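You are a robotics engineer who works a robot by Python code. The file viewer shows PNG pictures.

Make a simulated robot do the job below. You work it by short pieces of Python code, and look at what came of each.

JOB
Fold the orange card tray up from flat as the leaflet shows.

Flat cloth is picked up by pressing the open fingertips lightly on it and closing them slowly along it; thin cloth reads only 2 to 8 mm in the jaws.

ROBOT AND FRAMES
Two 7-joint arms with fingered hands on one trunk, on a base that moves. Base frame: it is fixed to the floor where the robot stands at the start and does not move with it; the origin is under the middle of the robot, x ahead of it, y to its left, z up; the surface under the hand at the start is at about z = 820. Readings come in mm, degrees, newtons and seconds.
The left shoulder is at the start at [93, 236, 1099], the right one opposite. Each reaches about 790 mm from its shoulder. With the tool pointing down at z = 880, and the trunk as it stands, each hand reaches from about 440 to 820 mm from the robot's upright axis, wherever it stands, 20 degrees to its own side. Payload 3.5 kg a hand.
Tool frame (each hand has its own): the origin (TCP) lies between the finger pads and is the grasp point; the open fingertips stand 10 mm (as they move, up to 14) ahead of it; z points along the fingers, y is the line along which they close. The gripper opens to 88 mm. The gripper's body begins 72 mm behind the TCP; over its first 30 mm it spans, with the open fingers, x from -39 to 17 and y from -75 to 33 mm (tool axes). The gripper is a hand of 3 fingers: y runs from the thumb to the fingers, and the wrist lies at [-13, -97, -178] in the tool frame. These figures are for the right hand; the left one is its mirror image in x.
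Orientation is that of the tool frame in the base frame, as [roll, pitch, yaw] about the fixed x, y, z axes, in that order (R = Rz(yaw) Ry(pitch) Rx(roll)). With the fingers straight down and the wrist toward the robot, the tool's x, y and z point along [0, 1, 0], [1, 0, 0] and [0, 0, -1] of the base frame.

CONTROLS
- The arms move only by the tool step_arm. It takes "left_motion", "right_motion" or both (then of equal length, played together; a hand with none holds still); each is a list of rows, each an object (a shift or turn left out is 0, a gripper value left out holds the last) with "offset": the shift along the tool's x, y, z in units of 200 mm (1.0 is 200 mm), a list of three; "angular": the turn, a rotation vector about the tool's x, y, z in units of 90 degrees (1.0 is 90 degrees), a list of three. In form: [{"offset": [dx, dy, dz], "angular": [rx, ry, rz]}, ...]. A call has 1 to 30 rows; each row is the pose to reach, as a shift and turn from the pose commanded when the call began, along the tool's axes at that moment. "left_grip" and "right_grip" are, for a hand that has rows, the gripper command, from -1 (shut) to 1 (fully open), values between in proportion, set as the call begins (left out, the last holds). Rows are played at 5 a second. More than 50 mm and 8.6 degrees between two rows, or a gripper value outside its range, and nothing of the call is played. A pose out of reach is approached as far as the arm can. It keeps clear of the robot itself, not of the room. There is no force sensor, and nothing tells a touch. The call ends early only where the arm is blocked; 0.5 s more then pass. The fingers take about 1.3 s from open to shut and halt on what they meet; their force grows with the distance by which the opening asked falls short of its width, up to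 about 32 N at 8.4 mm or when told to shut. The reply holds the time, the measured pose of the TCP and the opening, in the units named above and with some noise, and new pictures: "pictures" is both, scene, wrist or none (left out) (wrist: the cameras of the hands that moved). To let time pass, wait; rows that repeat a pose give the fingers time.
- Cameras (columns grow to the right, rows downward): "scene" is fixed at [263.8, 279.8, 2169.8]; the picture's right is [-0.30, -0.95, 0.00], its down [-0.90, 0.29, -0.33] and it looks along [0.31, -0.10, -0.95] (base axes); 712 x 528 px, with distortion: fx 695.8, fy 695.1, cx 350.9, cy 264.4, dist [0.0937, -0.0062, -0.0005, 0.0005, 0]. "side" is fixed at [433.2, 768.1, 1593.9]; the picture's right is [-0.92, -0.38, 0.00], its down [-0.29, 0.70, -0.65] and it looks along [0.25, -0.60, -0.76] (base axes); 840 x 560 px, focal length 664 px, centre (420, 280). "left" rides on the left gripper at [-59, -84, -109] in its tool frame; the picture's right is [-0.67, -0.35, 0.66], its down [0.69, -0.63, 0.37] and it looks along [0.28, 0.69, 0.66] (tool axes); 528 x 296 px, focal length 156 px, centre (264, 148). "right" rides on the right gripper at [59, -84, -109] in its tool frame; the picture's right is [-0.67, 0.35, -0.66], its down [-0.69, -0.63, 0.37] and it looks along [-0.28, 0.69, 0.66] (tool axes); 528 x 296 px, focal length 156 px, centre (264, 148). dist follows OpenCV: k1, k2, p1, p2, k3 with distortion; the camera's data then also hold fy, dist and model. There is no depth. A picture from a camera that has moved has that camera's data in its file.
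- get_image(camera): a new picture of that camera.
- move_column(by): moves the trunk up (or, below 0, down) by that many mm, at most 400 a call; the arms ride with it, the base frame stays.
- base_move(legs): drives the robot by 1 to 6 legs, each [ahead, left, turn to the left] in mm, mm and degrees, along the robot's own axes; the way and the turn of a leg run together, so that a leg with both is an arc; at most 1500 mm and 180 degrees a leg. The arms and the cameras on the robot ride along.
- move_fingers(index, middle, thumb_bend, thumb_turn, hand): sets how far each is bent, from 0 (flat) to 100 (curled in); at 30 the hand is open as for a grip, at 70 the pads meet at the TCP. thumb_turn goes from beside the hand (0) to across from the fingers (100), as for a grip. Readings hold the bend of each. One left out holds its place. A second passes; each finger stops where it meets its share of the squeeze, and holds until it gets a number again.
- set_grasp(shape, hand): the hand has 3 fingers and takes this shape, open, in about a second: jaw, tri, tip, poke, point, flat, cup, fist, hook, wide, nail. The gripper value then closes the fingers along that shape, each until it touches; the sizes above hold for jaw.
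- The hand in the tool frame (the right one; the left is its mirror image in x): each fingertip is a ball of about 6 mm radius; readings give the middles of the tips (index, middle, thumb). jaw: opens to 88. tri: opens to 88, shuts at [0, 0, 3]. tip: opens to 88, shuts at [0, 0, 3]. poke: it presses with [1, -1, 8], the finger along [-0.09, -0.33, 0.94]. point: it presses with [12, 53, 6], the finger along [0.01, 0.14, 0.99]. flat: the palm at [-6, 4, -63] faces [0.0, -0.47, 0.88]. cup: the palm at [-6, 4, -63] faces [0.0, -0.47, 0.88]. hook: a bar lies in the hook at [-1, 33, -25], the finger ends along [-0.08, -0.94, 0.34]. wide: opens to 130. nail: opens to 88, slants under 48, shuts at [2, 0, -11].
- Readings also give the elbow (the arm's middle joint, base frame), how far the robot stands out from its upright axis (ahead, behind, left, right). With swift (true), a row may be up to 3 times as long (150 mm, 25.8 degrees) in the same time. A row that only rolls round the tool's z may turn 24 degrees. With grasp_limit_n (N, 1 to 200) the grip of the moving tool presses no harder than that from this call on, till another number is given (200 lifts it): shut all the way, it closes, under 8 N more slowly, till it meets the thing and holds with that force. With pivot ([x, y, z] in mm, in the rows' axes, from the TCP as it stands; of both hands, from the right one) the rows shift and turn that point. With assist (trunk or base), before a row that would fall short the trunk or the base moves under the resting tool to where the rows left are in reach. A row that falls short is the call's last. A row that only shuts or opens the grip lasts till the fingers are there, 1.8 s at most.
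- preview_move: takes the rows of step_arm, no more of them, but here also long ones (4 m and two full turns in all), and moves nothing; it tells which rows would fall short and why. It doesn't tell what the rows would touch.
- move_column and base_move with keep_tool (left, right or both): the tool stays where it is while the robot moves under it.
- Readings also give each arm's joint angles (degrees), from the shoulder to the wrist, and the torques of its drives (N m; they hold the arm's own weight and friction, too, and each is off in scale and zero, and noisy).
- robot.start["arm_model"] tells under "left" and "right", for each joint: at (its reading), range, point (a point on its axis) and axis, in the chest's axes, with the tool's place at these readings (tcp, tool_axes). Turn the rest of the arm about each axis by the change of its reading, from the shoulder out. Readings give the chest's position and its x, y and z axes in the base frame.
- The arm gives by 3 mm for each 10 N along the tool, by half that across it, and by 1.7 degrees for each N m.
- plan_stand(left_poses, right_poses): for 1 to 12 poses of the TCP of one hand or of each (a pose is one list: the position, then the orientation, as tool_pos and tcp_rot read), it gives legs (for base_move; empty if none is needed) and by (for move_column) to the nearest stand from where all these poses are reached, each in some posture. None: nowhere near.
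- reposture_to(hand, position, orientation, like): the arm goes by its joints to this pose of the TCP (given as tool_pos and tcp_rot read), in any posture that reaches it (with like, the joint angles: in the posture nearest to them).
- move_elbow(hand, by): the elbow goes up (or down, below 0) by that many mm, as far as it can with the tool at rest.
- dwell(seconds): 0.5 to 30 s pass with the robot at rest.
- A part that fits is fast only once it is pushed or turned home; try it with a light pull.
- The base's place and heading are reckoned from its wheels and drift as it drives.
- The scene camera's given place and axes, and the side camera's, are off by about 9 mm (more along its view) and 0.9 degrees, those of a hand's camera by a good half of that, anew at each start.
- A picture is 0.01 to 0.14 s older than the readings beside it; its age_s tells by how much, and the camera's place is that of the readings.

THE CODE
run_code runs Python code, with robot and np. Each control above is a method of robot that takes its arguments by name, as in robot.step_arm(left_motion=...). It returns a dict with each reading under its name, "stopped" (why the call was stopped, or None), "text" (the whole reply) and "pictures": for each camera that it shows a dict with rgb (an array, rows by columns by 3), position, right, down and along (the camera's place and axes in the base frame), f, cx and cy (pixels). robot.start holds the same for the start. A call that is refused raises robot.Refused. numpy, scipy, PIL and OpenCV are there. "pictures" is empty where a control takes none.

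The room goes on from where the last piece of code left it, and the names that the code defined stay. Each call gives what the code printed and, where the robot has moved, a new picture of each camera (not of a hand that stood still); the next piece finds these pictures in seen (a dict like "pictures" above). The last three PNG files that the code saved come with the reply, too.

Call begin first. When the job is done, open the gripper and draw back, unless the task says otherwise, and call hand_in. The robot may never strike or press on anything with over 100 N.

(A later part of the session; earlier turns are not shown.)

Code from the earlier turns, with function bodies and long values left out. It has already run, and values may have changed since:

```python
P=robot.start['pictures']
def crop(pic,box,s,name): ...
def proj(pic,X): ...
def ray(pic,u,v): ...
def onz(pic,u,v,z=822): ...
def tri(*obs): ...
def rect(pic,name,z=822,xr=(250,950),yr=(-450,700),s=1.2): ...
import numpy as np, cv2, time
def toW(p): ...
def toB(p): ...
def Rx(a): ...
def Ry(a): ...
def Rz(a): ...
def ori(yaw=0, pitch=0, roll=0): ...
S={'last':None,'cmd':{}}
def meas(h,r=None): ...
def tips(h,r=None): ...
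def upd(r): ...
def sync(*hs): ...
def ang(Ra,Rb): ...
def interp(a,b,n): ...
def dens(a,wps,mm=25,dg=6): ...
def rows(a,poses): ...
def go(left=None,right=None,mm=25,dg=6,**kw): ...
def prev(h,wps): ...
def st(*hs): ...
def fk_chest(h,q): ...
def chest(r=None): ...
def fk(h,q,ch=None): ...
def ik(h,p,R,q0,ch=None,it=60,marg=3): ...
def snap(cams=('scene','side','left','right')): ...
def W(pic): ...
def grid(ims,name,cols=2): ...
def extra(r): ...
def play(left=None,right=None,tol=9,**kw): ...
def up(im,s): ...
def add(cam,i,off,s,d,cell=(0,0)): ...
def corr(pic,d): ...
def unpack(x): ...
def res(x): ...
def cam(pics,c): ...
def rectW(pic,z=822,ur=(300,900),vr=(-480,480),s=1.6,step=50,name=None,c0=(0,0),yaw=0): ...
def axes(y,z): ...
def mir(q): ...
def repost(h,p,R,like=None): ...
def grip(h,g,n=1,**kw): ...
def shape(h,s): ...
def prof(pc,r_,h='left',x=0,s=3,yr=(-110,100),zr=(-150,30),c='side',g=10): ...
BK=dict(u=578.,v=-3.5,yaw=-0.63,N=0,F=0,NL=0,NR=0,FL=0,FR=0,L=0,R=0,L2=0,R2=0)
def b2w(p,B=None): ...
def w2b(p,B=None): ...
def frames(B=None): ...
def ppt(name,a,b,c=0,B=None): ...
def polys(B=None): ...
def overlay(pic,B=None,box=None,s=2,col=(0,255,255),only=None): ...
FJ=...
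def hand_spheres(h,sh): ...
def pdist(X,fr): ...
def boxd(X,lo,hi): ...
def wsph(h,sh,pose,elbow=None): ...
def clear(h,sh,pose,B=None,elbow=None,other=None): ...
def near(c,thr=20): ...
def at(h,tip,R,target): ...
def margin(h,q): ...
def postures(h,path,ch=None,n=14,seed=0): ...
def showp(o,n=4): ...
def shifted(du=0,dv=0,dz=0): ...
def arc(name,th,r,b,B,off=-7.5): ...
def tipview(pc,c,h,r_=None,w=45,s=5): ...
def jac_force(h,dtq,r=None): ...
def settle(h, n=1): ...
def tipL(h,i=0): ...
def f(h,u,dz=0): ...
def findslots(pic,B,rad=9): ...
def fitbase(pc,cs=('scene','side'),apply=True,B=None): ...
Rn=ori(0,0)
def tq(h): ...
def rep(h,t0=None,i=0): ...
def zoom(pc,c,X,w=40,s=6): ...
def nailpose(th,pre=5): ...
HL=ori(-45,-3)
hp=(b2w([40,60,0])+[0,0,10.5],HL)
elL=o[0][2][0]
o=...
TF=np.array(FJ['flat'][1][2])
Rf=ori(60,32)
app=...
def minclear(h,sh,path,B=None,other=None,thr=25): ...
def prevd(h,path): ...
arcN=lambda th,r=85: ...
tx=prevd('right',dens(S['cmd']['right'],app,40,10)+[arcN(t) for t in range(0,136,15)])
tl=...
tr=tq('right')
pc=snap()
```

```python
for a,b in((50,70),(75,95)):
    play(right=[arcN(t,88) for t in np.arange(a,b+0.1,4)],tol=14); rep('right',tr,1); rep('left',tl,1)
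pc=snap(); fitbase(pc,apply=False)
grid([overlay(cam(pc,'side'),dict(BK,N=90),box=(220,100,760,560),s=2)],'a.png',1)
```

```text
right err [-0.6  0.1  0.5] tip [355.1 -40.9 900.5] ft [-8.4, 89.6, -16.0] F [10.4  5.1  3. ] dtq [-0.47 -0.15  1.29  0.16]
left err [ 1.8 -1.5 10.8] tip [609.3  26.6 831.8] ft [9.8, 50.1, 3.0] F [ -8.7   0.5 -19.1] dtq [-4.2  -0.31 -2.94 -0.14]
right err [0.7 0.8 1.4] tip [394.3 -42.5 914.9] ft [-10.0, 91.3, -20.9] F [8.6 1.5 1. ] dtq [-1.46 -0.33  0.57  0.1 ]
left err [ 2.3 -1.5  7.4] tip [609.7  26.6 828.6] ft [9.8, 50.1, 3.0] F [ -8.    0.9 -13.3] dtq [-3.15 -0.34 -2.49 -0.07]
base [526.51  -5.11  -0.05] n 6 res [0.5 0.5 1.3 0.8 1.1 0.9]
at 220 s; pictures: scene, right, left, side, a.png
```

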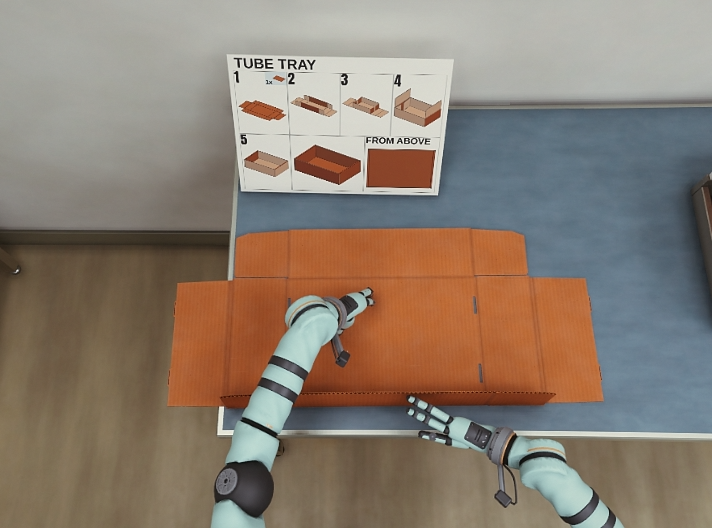

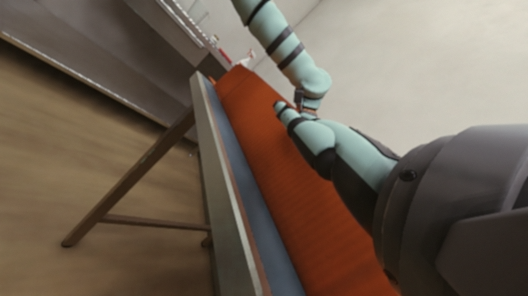

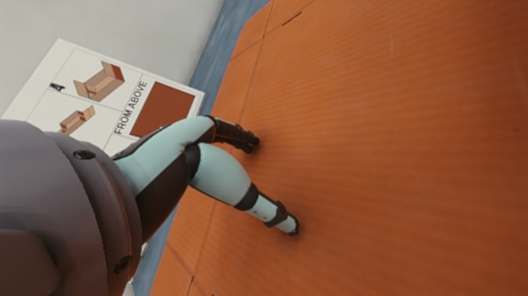

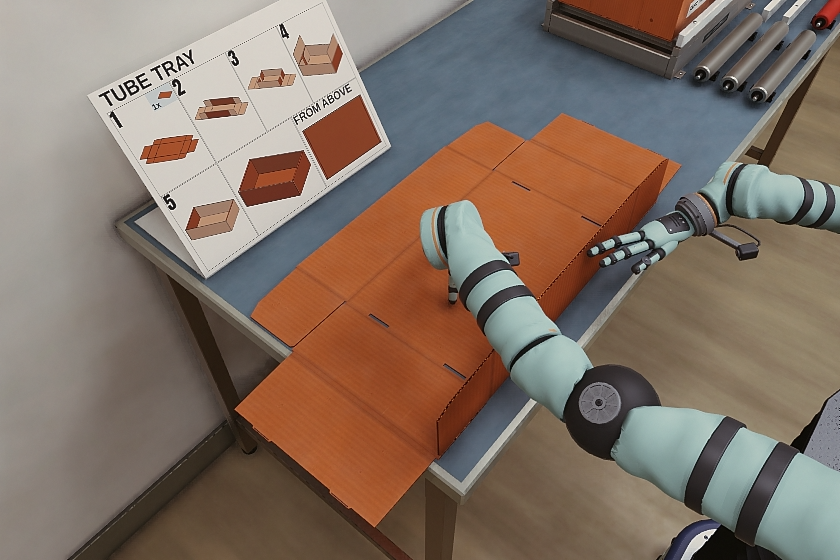

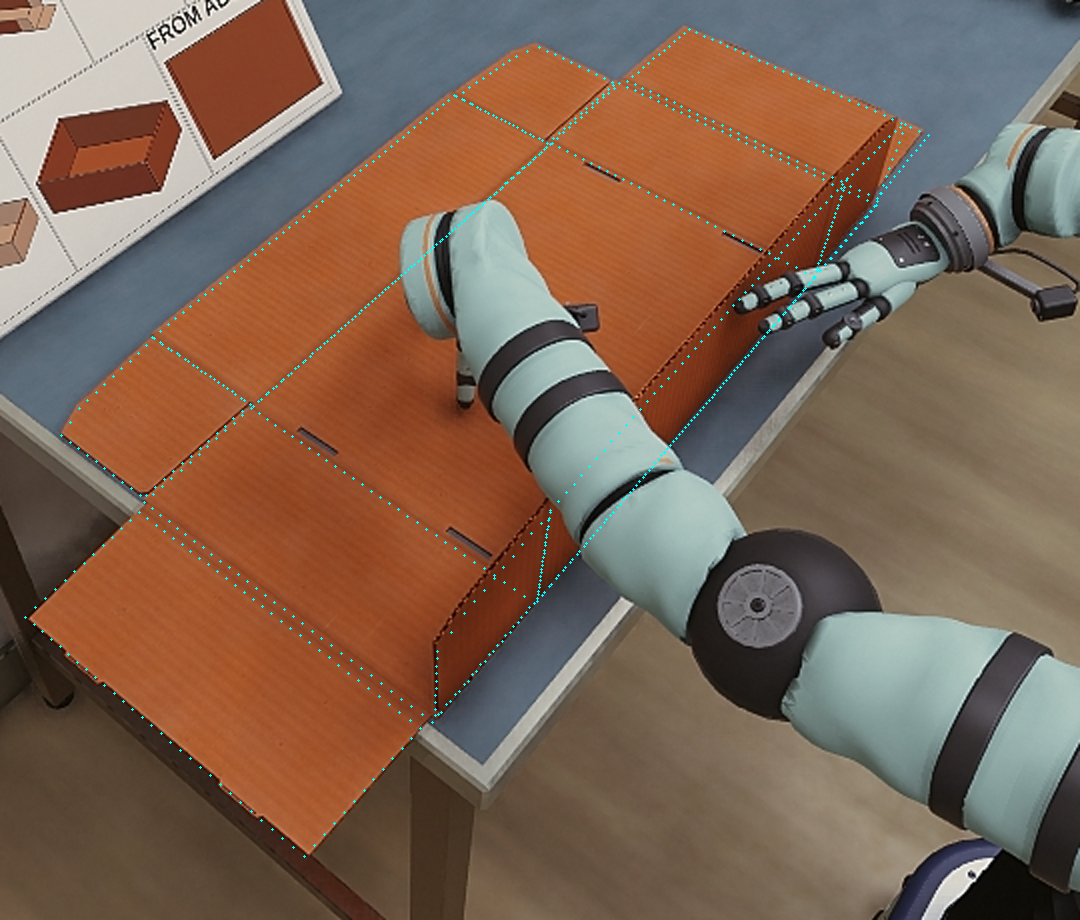

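```python
fitbase(pc)
def edgescore(pic,X):
    g=cv2.GaussianBlur(pic['rgb'][...,0].astype(np.float32),(0,0),0.7)
    uv=proj(pic,X); t=np.gradient(uv,axis=0); t/=np.linalg.norm(t,axis=1)[:,None]+1e-9; nn=t[:,::-1]*[1,-1]
    sm=lambda d: cv2.remap(g,(uv+d*nn)[None,:,0].astype(np.float32),(uv+d*nn)[None,:,1].astype(np.float32),cv2.INTER_LINEAR)[0]
    c=sm(0); return float(np.mean(np.clip(np.minimum(sm(2.2),sm(-2.2))-c,-3,25)))
def edgepts(name,B):
    if name in('N','F'): return np.linspace(ppt(name,108,-188,0,B),ppt(name,108,188,0,B),80)
    if name in('L2','R2'): return np.linspace(ppt(name,105,-120,0,B),ppt(name,105,120,0,B),60)
    if name in('L','R'): return np.linspace(ppt(name+'2',105,-120,0,B),ppt(name+'2',105,120,0,B),60)
    return np.linspace(ppt(name,5,105.5,0,B),ppt(name,84,99,0,B),30)
def fitang(pc,name,lo,hi,cs=('scene','side'),apply=True):
    ths=np.arange(lo,hi,0.5); S_={}
    for c in cs:
        pic=cam(pc,c); S_[c]=np.array([edgescore(pic,edgepts(name,dict(BK,**{name:t}))) for t in ths])
    tot=sum(S_.values()); t=ths[tot.argmax()]
    print(name,'=',t,{c:(float(ths[v.argmax()]),round(float(v.max()),1)) for c,v in S_.items()})
    if apply: BK[name]=float(t)
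    return t
fitang(pc,'N',60,130)
play(right=[arcN(t,88) for t in np.arange(96,116.1,4)],tol=14); rep('right',tr,1); rep('left',tl,1)
pc=snap(('scene','side')); fitbase(pc); fitang(pc,'N',60,140)
play(right=[arcN(t,88) for t in np.arange(110,44,-5)],tol=14); rep('right',tr,1); rep('left',tl,1)
pc=snap(('scene','side')); fitbase(pc); fitang(pc,'N',30,140)
robot.dwell(seconds=4)
pc=snap(('scene','side')); fitang(pc,'N',30,140)
grid([overlay(cam(pc,'side'),box=(220,100,760,560),s=2)],'a.png',1)
```

```text
base [526.51  -5.11  -0.05] n 6 res [0.5 0.5 1.3 0.8 1.1 0.9]
N = 92.5 {'scene': (78.0, 3.1), 'side': (92.5, 4.1)}
right err [0.  0.  3.8] tip [427.4 -46.8 908.4] ft [-10.2, 89.3, -17.6] F [ 7.2 -1.4  0.6] dtq [-1.76 -0.57  0.03  0.07]
left err [ 1.8 -1.8  7. ] tip [609.3  26.2 828. ] ft [9.8, 50.1, 3.0] F [ -8.1   1.6 -12.1] dtq [-3.08 -0.37 -2.45 -0.1 ]
base [527.61  -5.17   0.04] n 4 res [8.7 0.9 0.8 0.4]
N = 112.5 {'scene': (112.5, 4.6), 'side': (112.5, 14.1)}
right err [ 0.6 -0.6  0.3] tip [329.8 -46.3 873.6] ft [-8.6, 87.1, -13.1] F [ 2.7  0.5 -0.4] dtq [-0.63  0.02  0.12 -0.04]
left err [ 1.9 -1.6  7.5] tip [609.2  26.4 828.6] ft [9.8, 50.1, 3.0] F [ -8.1   2.  -13.5] dtq [-2.76 -0.47 -2.3  -0.02]
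base [526.54  -5.12  -0.03] n 6 res [0.7 0.4 0.7 0.8 1.3 0.9]
N = 84.0 {'scene': (77.5, 3.2), 'side': (72.5, 2.4)}
N = 77.5 {'scene': (77.5, 3.2), 'side': (72.5, 2.3)}
at 231 s; pictures: scene, right, side, a.png
```

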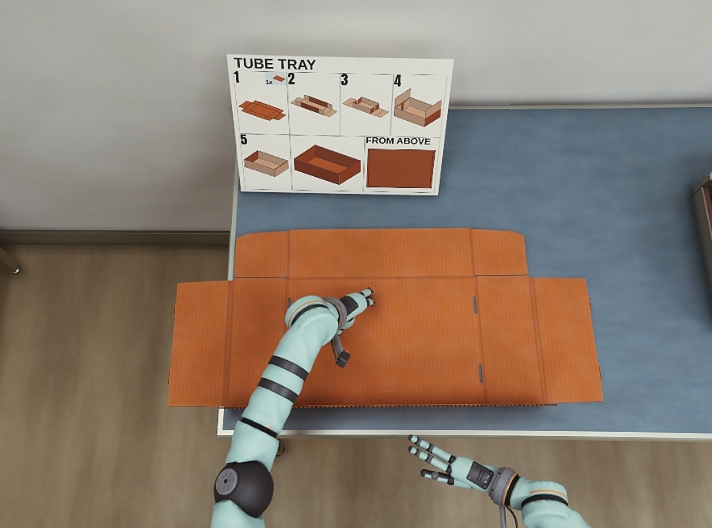

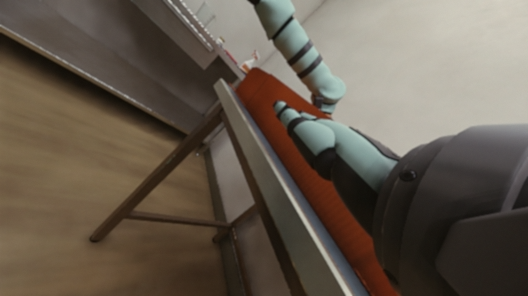

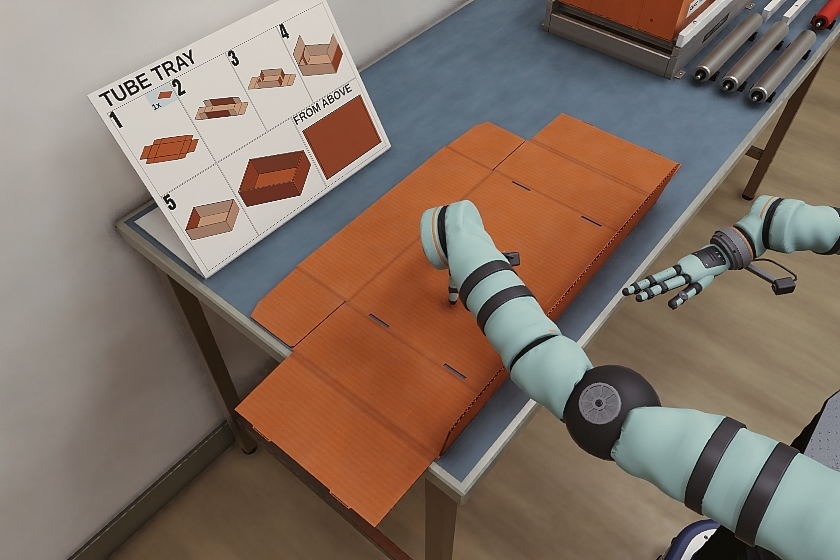

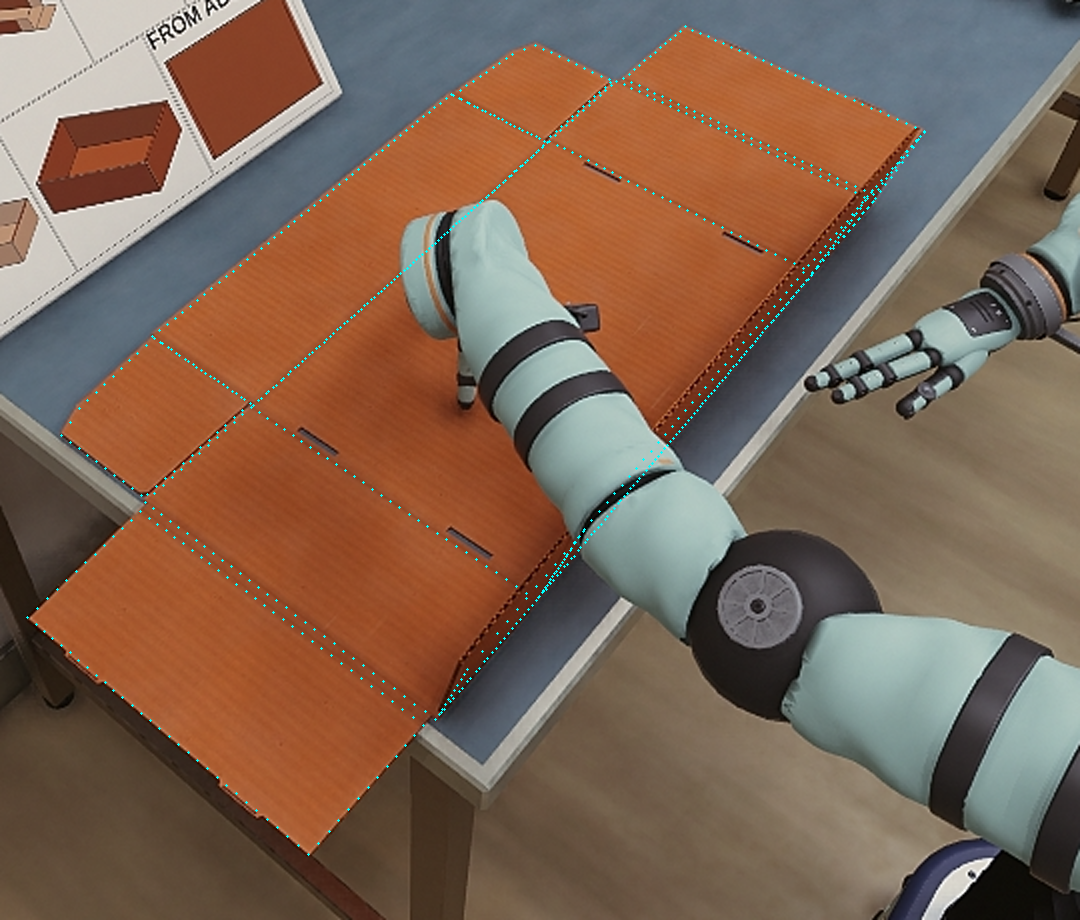

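```python
def edgescore(pic,X):
    g=pic['rgb'][...,0].astype(np.float32); rgb=pic['rgb'].astype(np.float32)
    uv=proj(pic,X); L=np.linalg.norm(uv[-1]-uv[0]); uv=proj(pic,np.linspace(X[0],X[-1],max(10,int(L*1.5))))
    sm=lambda im,uv: cv2.remap(im,uv[None,:,0].astype(np.float32),uv[None,:,1].astype(np.float32),cv2.INTER_LINEAR)[0]
    c=sm(rgb,uv); ok=(c[:,0]>1.5*c[:,1])&(c[:,0]>1.8*c[:,2])
    r=c[:,0]; hf=np.abs(r-cv2.blur(r[None],(9,1))[0])
    ok=cv2.erode(cv2.dilate(ok[None].astype(np.uint8),np.ones((1,5),np.uint8)),np.ones((1,13),np.uint8))[0]>0
    return float(np.sum(np.clip(hf,0,25)*ok)/len(r))
def fitang(pc,name,lo,hi,cs=('scene','side'),apply=True):
    ths=np.arange(lo,hi,0.5); S_={}
    for c in cs:
        pic=cam(pc,c); S_[c]=np.convolve([edgescore(pic,edgepts(name,dict(BK,**{name:t}))) for t in ths],[.25,.5,.25],'same')
    tot=sum(S_.values()); t=ths[tot.argmax()]
    print(name,'=',t,{c:(float(ths[v.argmax()]),round(float(v.max()),1),round(float(np.median(v)),1)) for c,v in S_.items()})
    if apply: BK[name]=float(t)
    return t
fitang(pc,'N',30,140)
play(right=[arcN(t,88) for t in list(np.arange(55,118,7))+[120,122.5]],tol=14); rep('right',tr,1)
pc=snap(('scene','side')); fitang(pc,'N',60,140)
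play(right=[arcN(t,88) for t in np.arange(116,60,-6)],tol=14)
robot.dwell(seconds=1)
pc=snap(('scene','side')); fitbase(pc); fitang(pc,'N',30,140)
grid([overlay(cam(pc,'side'),box=(220,100,760,560),s=2)],'a.png',1)
```

```text
N = 80.5 {'scene': (80.5, 12.6, 1.1), 'side': (81.0, 12.3, 1.3)}
right err [0.3 1.1 2.4] tip [435.3 -45.3 906.7] ft [-8.5, 90.9, -21.8] F [9.8 0.6 1.3] dtq [-1.6  -0.33  0.43  0.12]
N = 118.5 {'scene': (118.0, 7.2, 1.1), 'side': (118.5, 7.9, 1.0)}
base [526.49  -5.13  -0.04] n 6 res [0.7 0.5 1.  0.8 1.1 1. ]
N = 84.5 {'scene': (84.0, 12.2, 1.0), 'side': (84.5, 12.3, 1.2)}
at 237 s; pictures: scene, right, side, a.png
```

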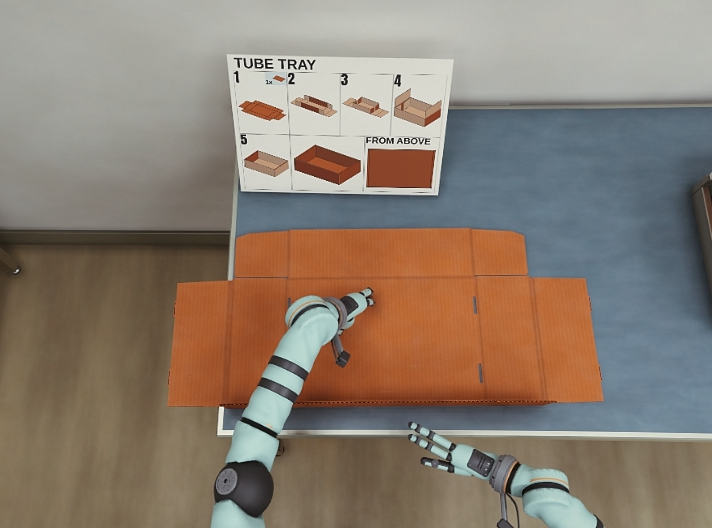

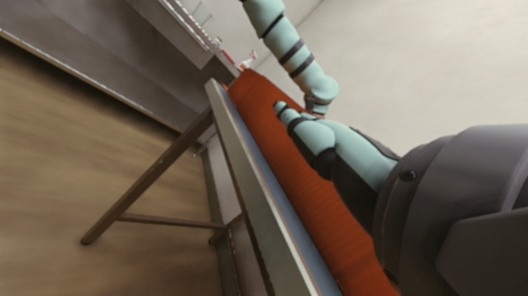

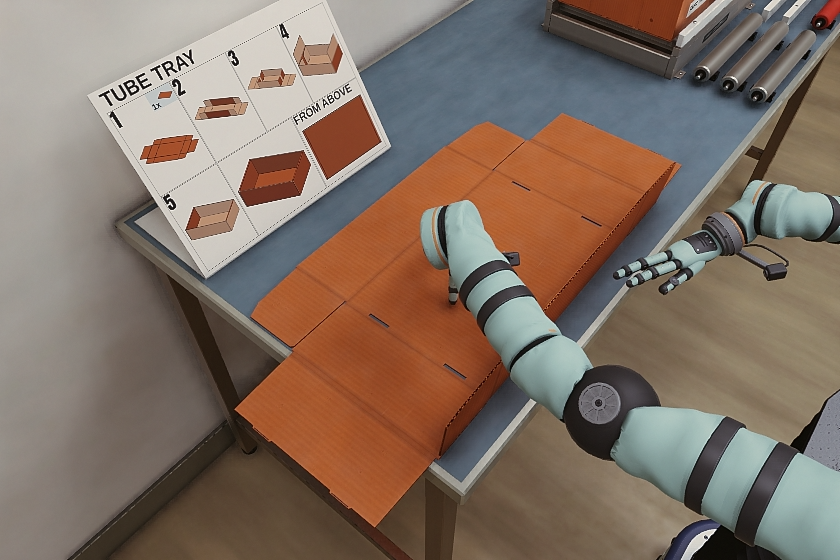

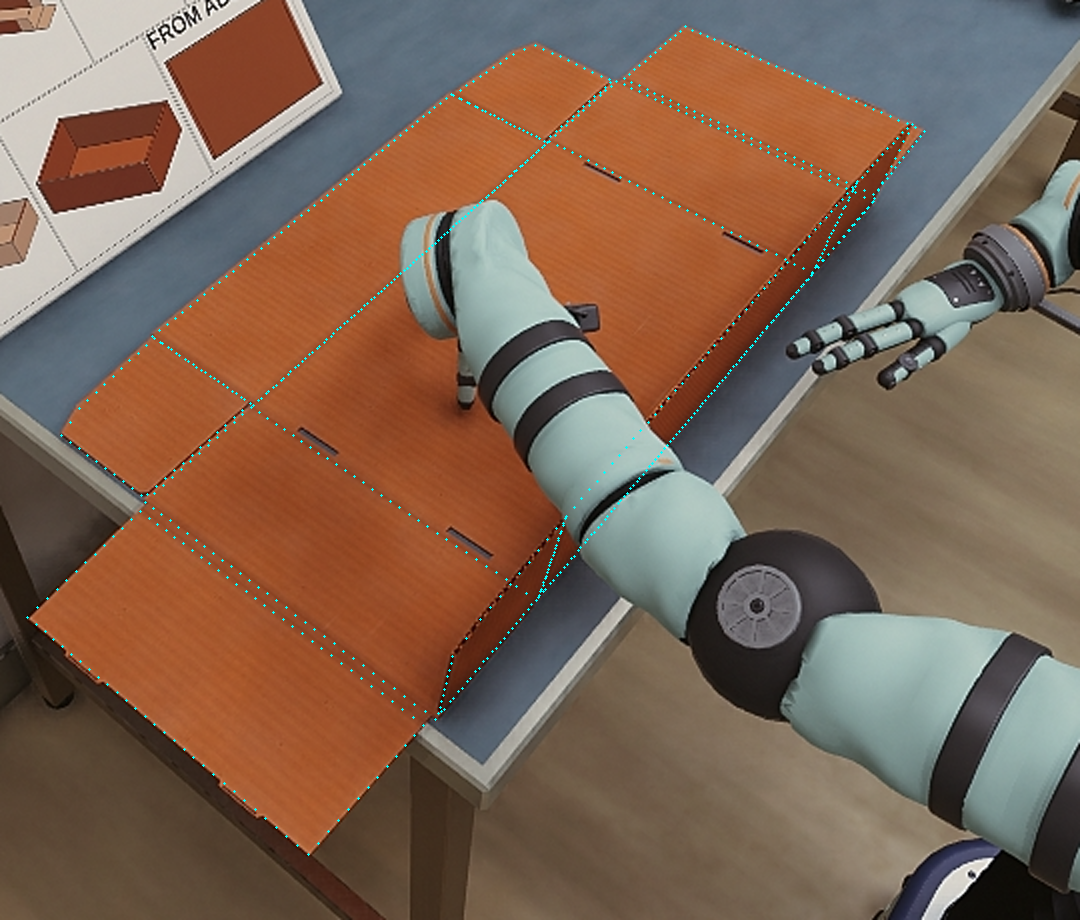

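```python
play(right=[arcN(t,88) for t in list(np.arange(72,125,7))+[126,129.5]],tol=14); rep('right',tr,1)
pc=snap(('scene','side')); fitang(pc,'N',60,140)
play(right=[arcN(t,88) for t in np.arange(122,60,-6)],tol=14)
robot.dwell(seconds=1)
pc=snap(('scene','side')); fitbase(pc); fitang(pc,'N',30,140)
```

```text
right err [0.6 0.4 1.9] tip [444.4 -43.8 895.4] ft [-7.4, 89.6, -16.4] F [11.2  2.2  1.2] dtq [-1.4  -0.43  0.7   0.13]
N = 127.0 {'scene': (126.5, 4.5, 1.0), 'side': (127.0, 6.0, 0.9)}
base [526.39  -5.14  -0.02] n 6 res [0.7 0.6 1.2 0.8 1.1 1. ]
N = 89.5 {'scene': (89.5, 10.4, 1.0), 'side': (89.5, 11.8, 0.8)}
at 243 s; pictures: scene, side
```

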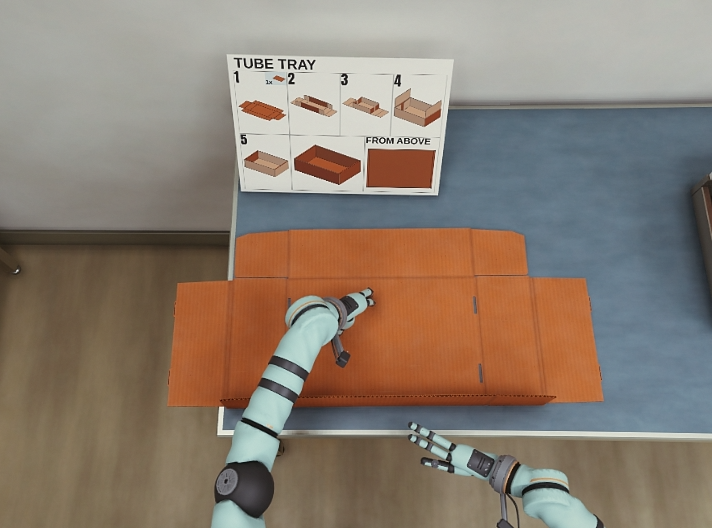

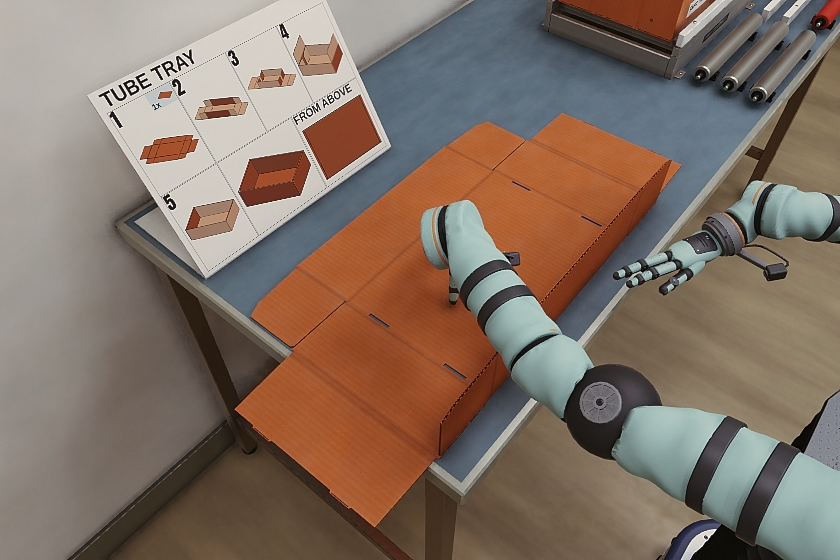

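```python
print('leg foot',onz(cam(P,'scene'),277,453,0),onz(cam(P,'side'),440,555,560))
go(left=(hp[0]+[0,0,20],HL),mm=10,tol=14)
pr=[at('right',TF,Rf,[330,-90,990]),(np.array([420,-300,1000]),ori(30,10))]
pl=[(hp[0]+[-20,10,150],HL),(np.array([430,330,1000]),ori(-40,10))]
print(minclear('right','flat',dens(S['cmd']['right'],pr,10)),minclear('left','jaw',dens(S['cmd']['left'],pl,10)))
print(prevd('right',dens(S['cmd']['right'],pr)),prevd('left',dens(S['cmd']['left'],pl)))
go(left=pl,right=pr,mm=28)
shape('right','hook'); shape('left','flat')
r=upd(robot.base_move(legs=[[180,0,0]])); settle('left'); settle('right'); print(chest()[0]); print(S['last']['right_fingertips'],S['last']['left_fingertips'],S['last']['stands out'])
pc=snap(); fitbase(pc); fitang(pc,'N',60,120)
grid([tipview(pc,'side','right',w=55,s=4),tipview(pc,'scene','right',w=44),tipview(pc,'scene','left',w=44)],'a.png',3)
grid([overlay(cam(pc,'left')),overlay(cam(pc,'right'))],'b.png',1)
```

```text
leg foot [395.1873644  275.37786038   0.        ] [369.94220359 318.1859163  560.        ]
{} {}
every row is in reach every row is in reach
[  64.84904211    2.40244398 1093.4       ]
[[7.3, 28.2, -14.3], [-8.8, 32.1, -8.8], [41.8, 39.5, -34.4]] [[-10.0, 81.3, -22.2], [9.4, 89.0, -16.8], [-33.7, 47.9, -39.2]] [658.0, 262.0, 574.0, 579.0]
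base [526.42  -5.4   -0.06] n 8 res [0.9 1.2 0.7 1.6 1.4 0.9 1.3 0.9]
N = 89.5 {'scene': (89.5, 11.6, 1.3), 'side': (89.5, 16.2, 1.6)}
at 255 s; pictures: scene, right, left, side, a.png, b.png
```

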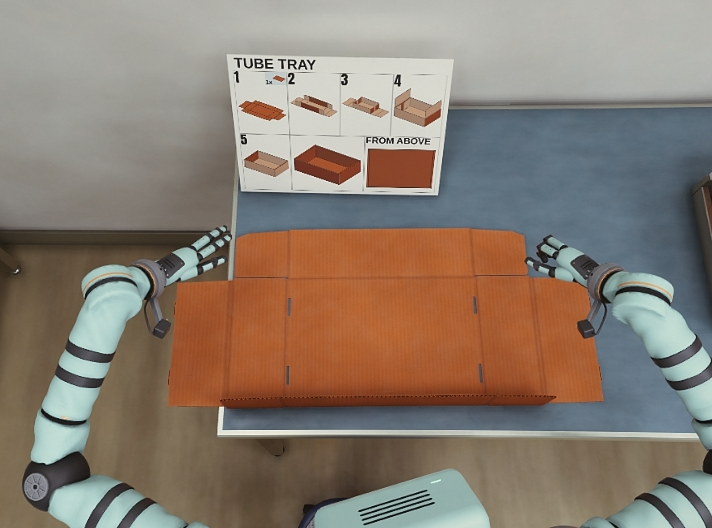

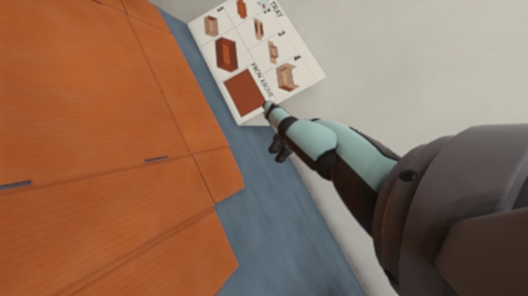

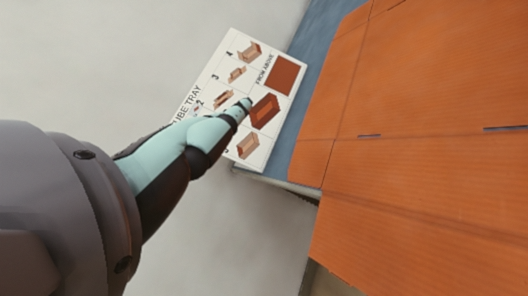

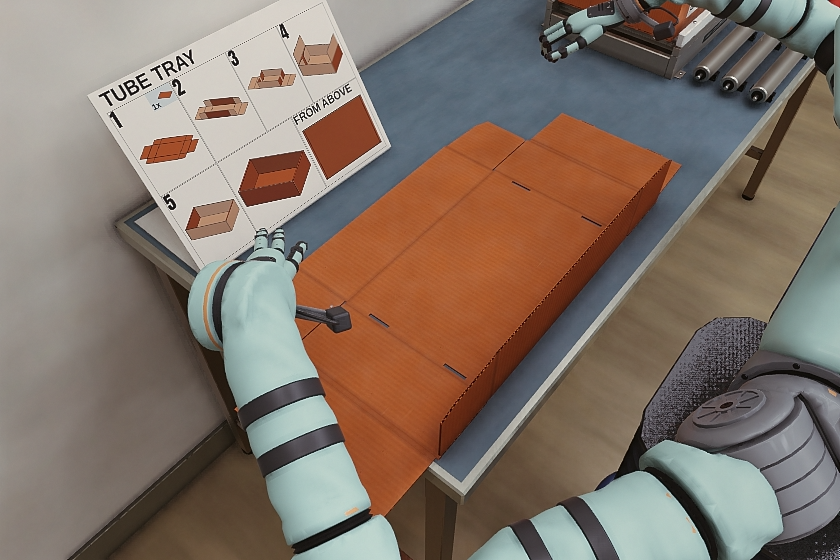

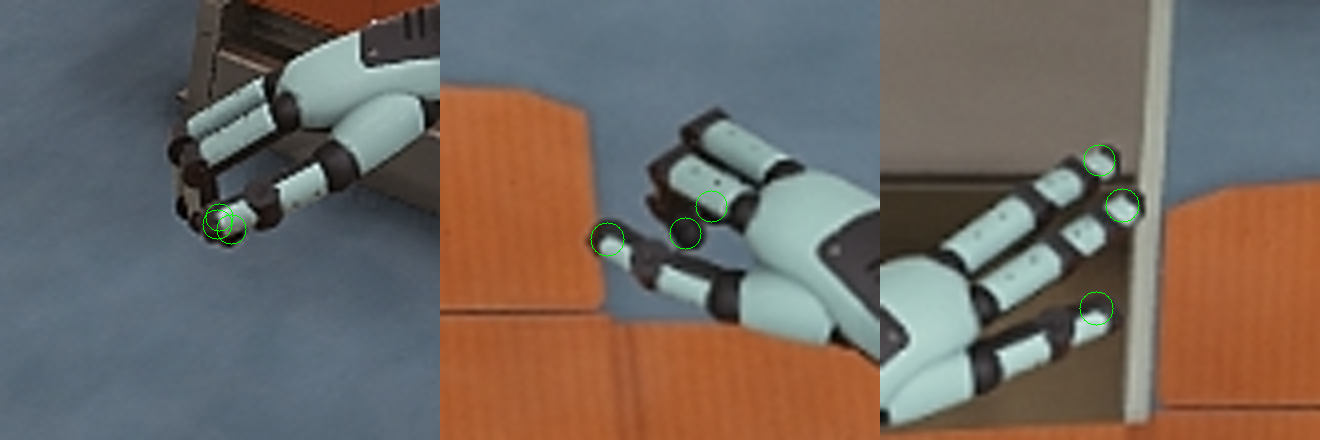

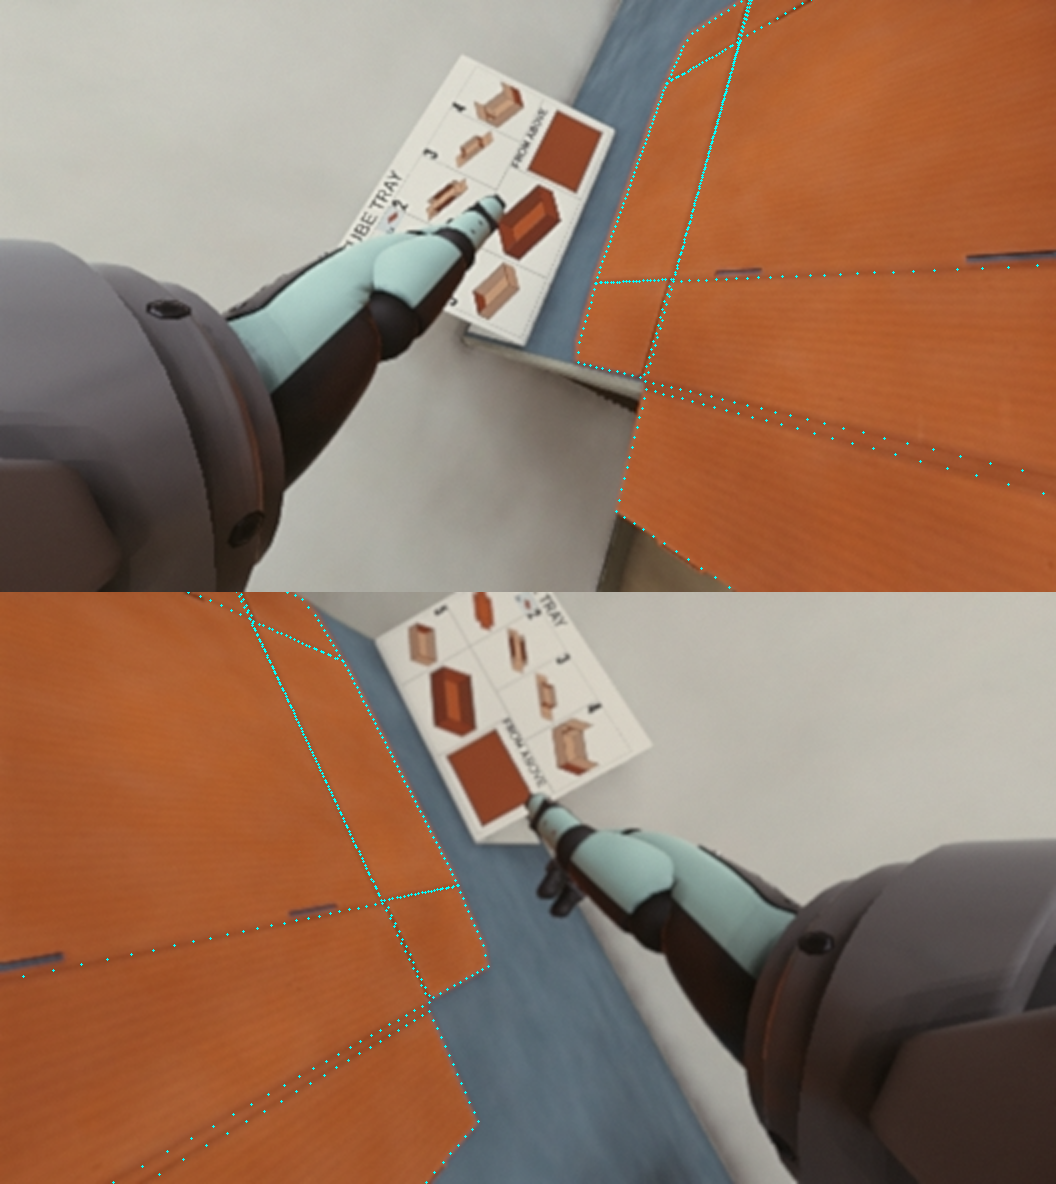

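```python
upd(robot.move_fingers(hand='right',thumb_turn=10,thumb_bend=30)); robot.dwell(seconds=0.5); upd(robot.dwell(seconds=0.5)); print(S['last']['right_fingertips'])
FJ['hook1']=[FJ['hook'][0],FJ['hook'][1],[(-42,-22,-72),(-68,-27,-62),tuple(tipL('right',2))]]
THk=np.array([-7.3,28.2,-14.3]); Rk=ori(0,-10)
def arcF(th,r=None,b=-60):
    r=r if r is not None else np.interp(th,[0,30,70],[97,96,90])
    return at('right',THk,Rk,arc('F',th,r,b,BK))
HL=ori(-50,0); hp=(b2w([5,135,0])+[0,0,10.5],HL)
o=postures('left',[hp],n=1); showp(o); elL=o[0][2][0]
o=postures('right',[arcF(t) for t in range(10,131,20)],n=1); showp(o)
for th,el in zip(range(10,131,20),o[0][2]):
    print(th,near(clear('right','hook1',arcF(th),dict(BK,F=th),elbow=el,other=wsph('left','jaw',hp,elL)),30),near(clear('left','jaw',hp,dict(BK,F=th),elbow=elL),25))
Rl=ori(-55,35); lt=lambda z,v=342: at('left',TF,Rl,[590,v,z])
pl=[lt(1000,450),lt(790,450),lt(790),lt(875)]
o=postures('left',[S['cmd']['left']]+pl,n=1); showp(o)
print(minclear('left','flat',dens(S['cmd']['left'],pl[:3],10)))
print(prevd('left',dens(S['cmd']['left'],pl)))
pr=[at('right',THk,Rk,[785,-65,950]),at('right',THk,Rk,[785,-65,835])]
print(minclear('right','hook1',dens(S['cmd']['right'],pr,10),thr=40)); print(prevd('right',dens(S['cmd']['right'],pr)+[arcF(t) for t in range(10,131,20)]))
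```

```text
[[7.3, 28.2, -14.3], [-8.8, 32.1, -8.8], [87.4, -30.1, -56.9]]
  k 0 marg 31 q0 [53, 55, -41, 113, 83, -75, 31] q1 [53, 55, -41, 113, 83, -75, 31] elb [309, 440, 970] [309, 440, 970]
  k 0 marg 42 q0 [84, 22, -54, 47, 73, -82, 64] q1 [79, 42, -57, 102, 89, -111, 106] elb [416, -240, 1021] [396, -346, 1033]
10 {'F': (0.4, 'index1'), 'table': (-2.1, 'middle2')} {'base': (0.1, 'middle2'), 'N': (12.2, 'cam'), 'NL': (22.3, 'cam'), 'L': (15.0, 'thumb2'), 'table': (2.9, 'middle2')}
30 {'F': (1.0, 'index2')} {'base': (0.1, 'middle2'), 'N': (12.2, 'cam'), 'NL': (22.3, 'cam'), 'L': (15.0, 'thumb2'), 'table': (2.9, 'middle2')}
50 {'F': (0.6, 'index2')} {'base': (0.1, 'middle2'), 'N': (12.2, 'cam'), 'NL': (22.3, 'cam'), 'L': (15.0, 'thumb2'), 'table': (2.9, 'middle2')}
70 {'F': (0.1, 'index2')} {'base': (0.1, 'middle2'), 'N': (12.2, 'cam'), 'NL': (22.3, 'cam'), 'L': (15.0, 'thumb2'), 'table': (2.9, 'middle2')}
90 {'F': (-0.3, 'index2')} {'base': (0.1, 'middle2'), 'N': (12.2, 'cam'), 'NL': (22.3, 'cam'), 'L': (15.0, 'thumb2'), 'table': (2.9, 'middle2')}
110 {'F': (-0.7, 'index2')} {'base': (0.1, 'middle2'), 'N': (12.2, 'cam'), 'NL': (22.3, 'cam'), 'L': (15.0, 'thumb2'), 'table': (2.9, 'middle2')}
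130 {'F': (-2.3, 'middle2')} {'base': (0.1, 'middle2'), 'N': (12.2, 'cam'), 'NL': (22.3, 'cam'), 'F': (17.0, 'middle0'), 'L': (15.0, 'thumb2'), 'table': (2.9, 'middle2')}
  none
{'L2': (11.5, 'palm'), 'table': (23.2, 'index2')}
left hand would fall short: row 17 (row 17: the arm is stretched; short by 13.0 mm and 0.0 degrees; another posture of the arm reaches the last pose; with assist the robot looks for a place from which the rows are in reach)
{'F': (16.7, 'index2'), 'table': (2.9, 'middle2'), 'leaf': (31.9, 'middle0')}
every row is in reach
at 257 s; pictures: scene, right, side
```

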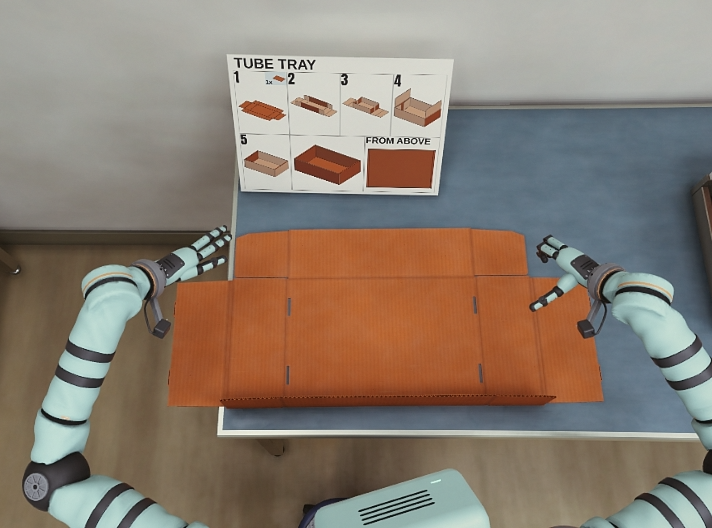

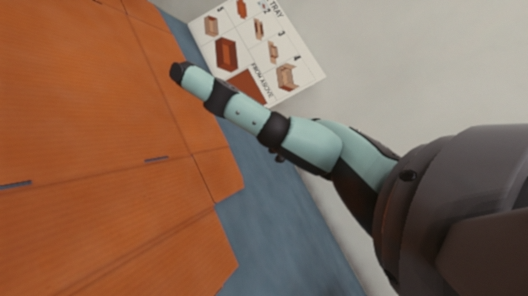

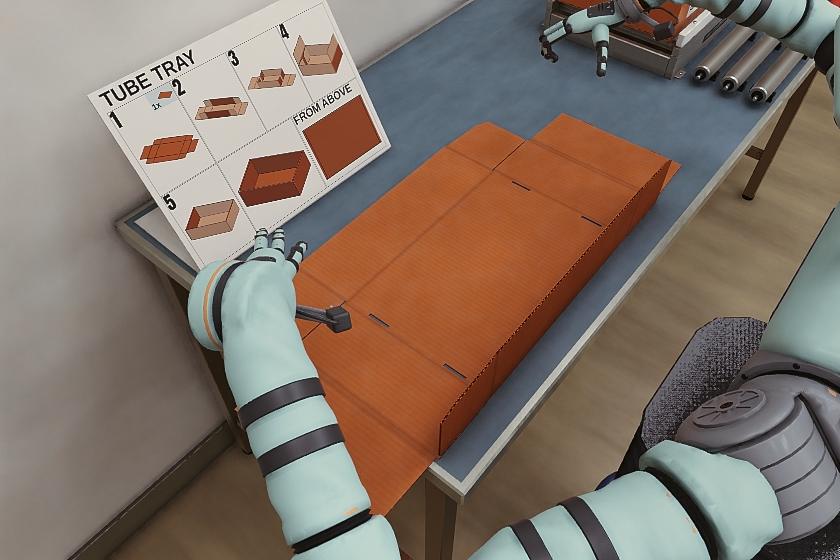

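```python
print('other table foot',onz(cam(P,'scene'),15,268,0))
Rl=ori(-48,36); lt=lambda u,v,z: at('left',TF,Rl,[u,v,z])
pl=[lt(540,445,980),lt(515,445,790),lt(600,345,790),lt(600,343,875)]
o=postures('left',[S['cmd']['left']]+pl,n=1); showp(o)
print(minclear('left','flat',dens(S['cmd']['left'],pl[:3],10)))
tx=prevd('left',dens(S['cmd']['left'],pl)); print(tx)
if tx.startswith('every'):
    pr=[at('right',THk,Rk,[788,-65,950]),at('right',THk,Rk,[788,-65,850])]
    go(left=pl[:2],right=pr,mm=25); st()
```

```text
other table foot [ 996.69290143 1136.91235954    0.        ]
  k 0 marg 20 q0 [51, 75, -15, 94, 116, -79, 7] q1 [15, 46, 13, 83, 131, -73, -52] elb [262, 503, 1053] [159, 460, 883]
{'L2': (13.1, 'palm'), 'table': (23.6, 'index2')}
every row is in reach
left p [465.6 484.9 721.2] err [-0.5 -0.9 -2.5] aerr [-0.1  0.1 -0.1] open 0.0 bend [0.0, 0.0, 70.0, 0.0]
   tips [[493.4, 439.1, 787.0], [514.2, 445.0, 787.1], [451.1, 450.8, 781.1]] q [9.3, 43.5, 24.9, 61.7, 143.5, -96.2, -66.4] tq [4.25, 12.1, 3.37, 3.93, 0.57, 0.24, 0.03]
right p [758.9 -69.3 841. ] err [1.1 3.  0.2] aerr [ 0.1 -0.1 -0. ] open 93.4 bend [59.0, 52.0, 35.0, 11.0]
   tips [[789.1, -62.1, 850.3], [792.0, -78.1, 844.1], [739.0, 18.0, 902.4]] q [94.4, 11.3, -53.0, 16.9, 76.2, -72.8, 46.1] tq [14.81, 7.2, 1.39, 0.88, -0.02, 0.12, 0.1]
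at 262 s; pictures: scene, right, left, side
```

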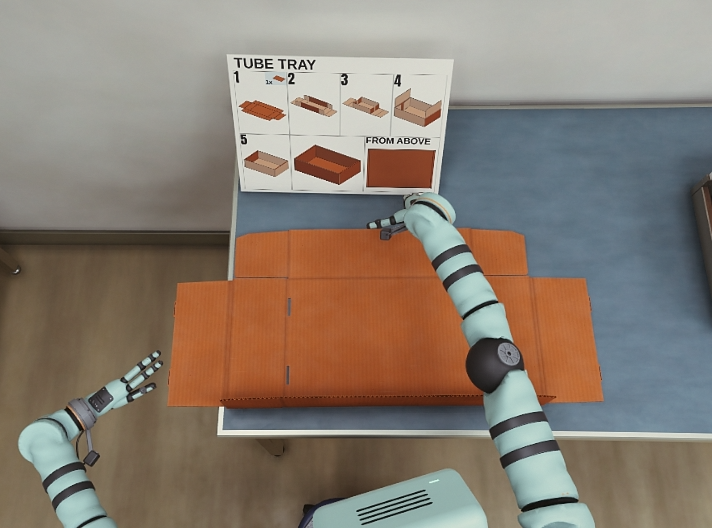

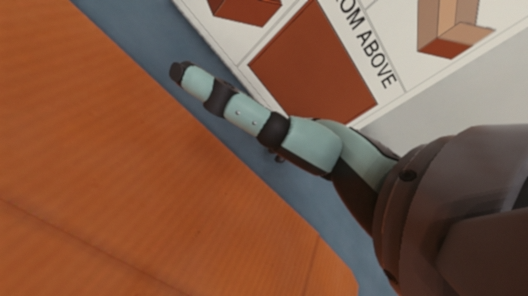

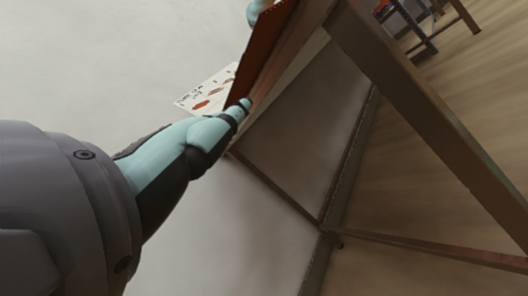

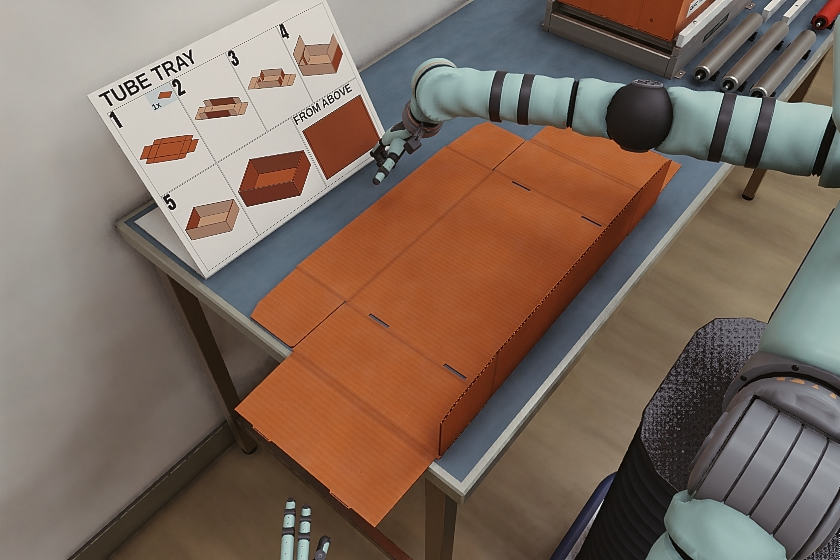

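```python
print('elbow',toW(S['last']['right_elbow']))
go(left=pl[2],mm=20); tl=tq('left')
go(left=lt(600,343,868),mm=8); rep('left',tl,1)
pc=snap()
crop(pc['side'],(200,100,560,400),3.5,'a.png'); crop(pc['scene'],(160,195,610,420),3,'b.png')
```

```text
elbow [ 416.86075583 -167.82106617 1064.7       ]
left err [-1.7 -0.6  0. ] tip [597.5 342.4 867.6] ft [8.5, 89.2, -16.9] F [3.4 1.7 0.1] dtq [-0.58  0.11  0.17  0.01]
at 266 s; pictures: scene, left, side, a.png, b.png
```

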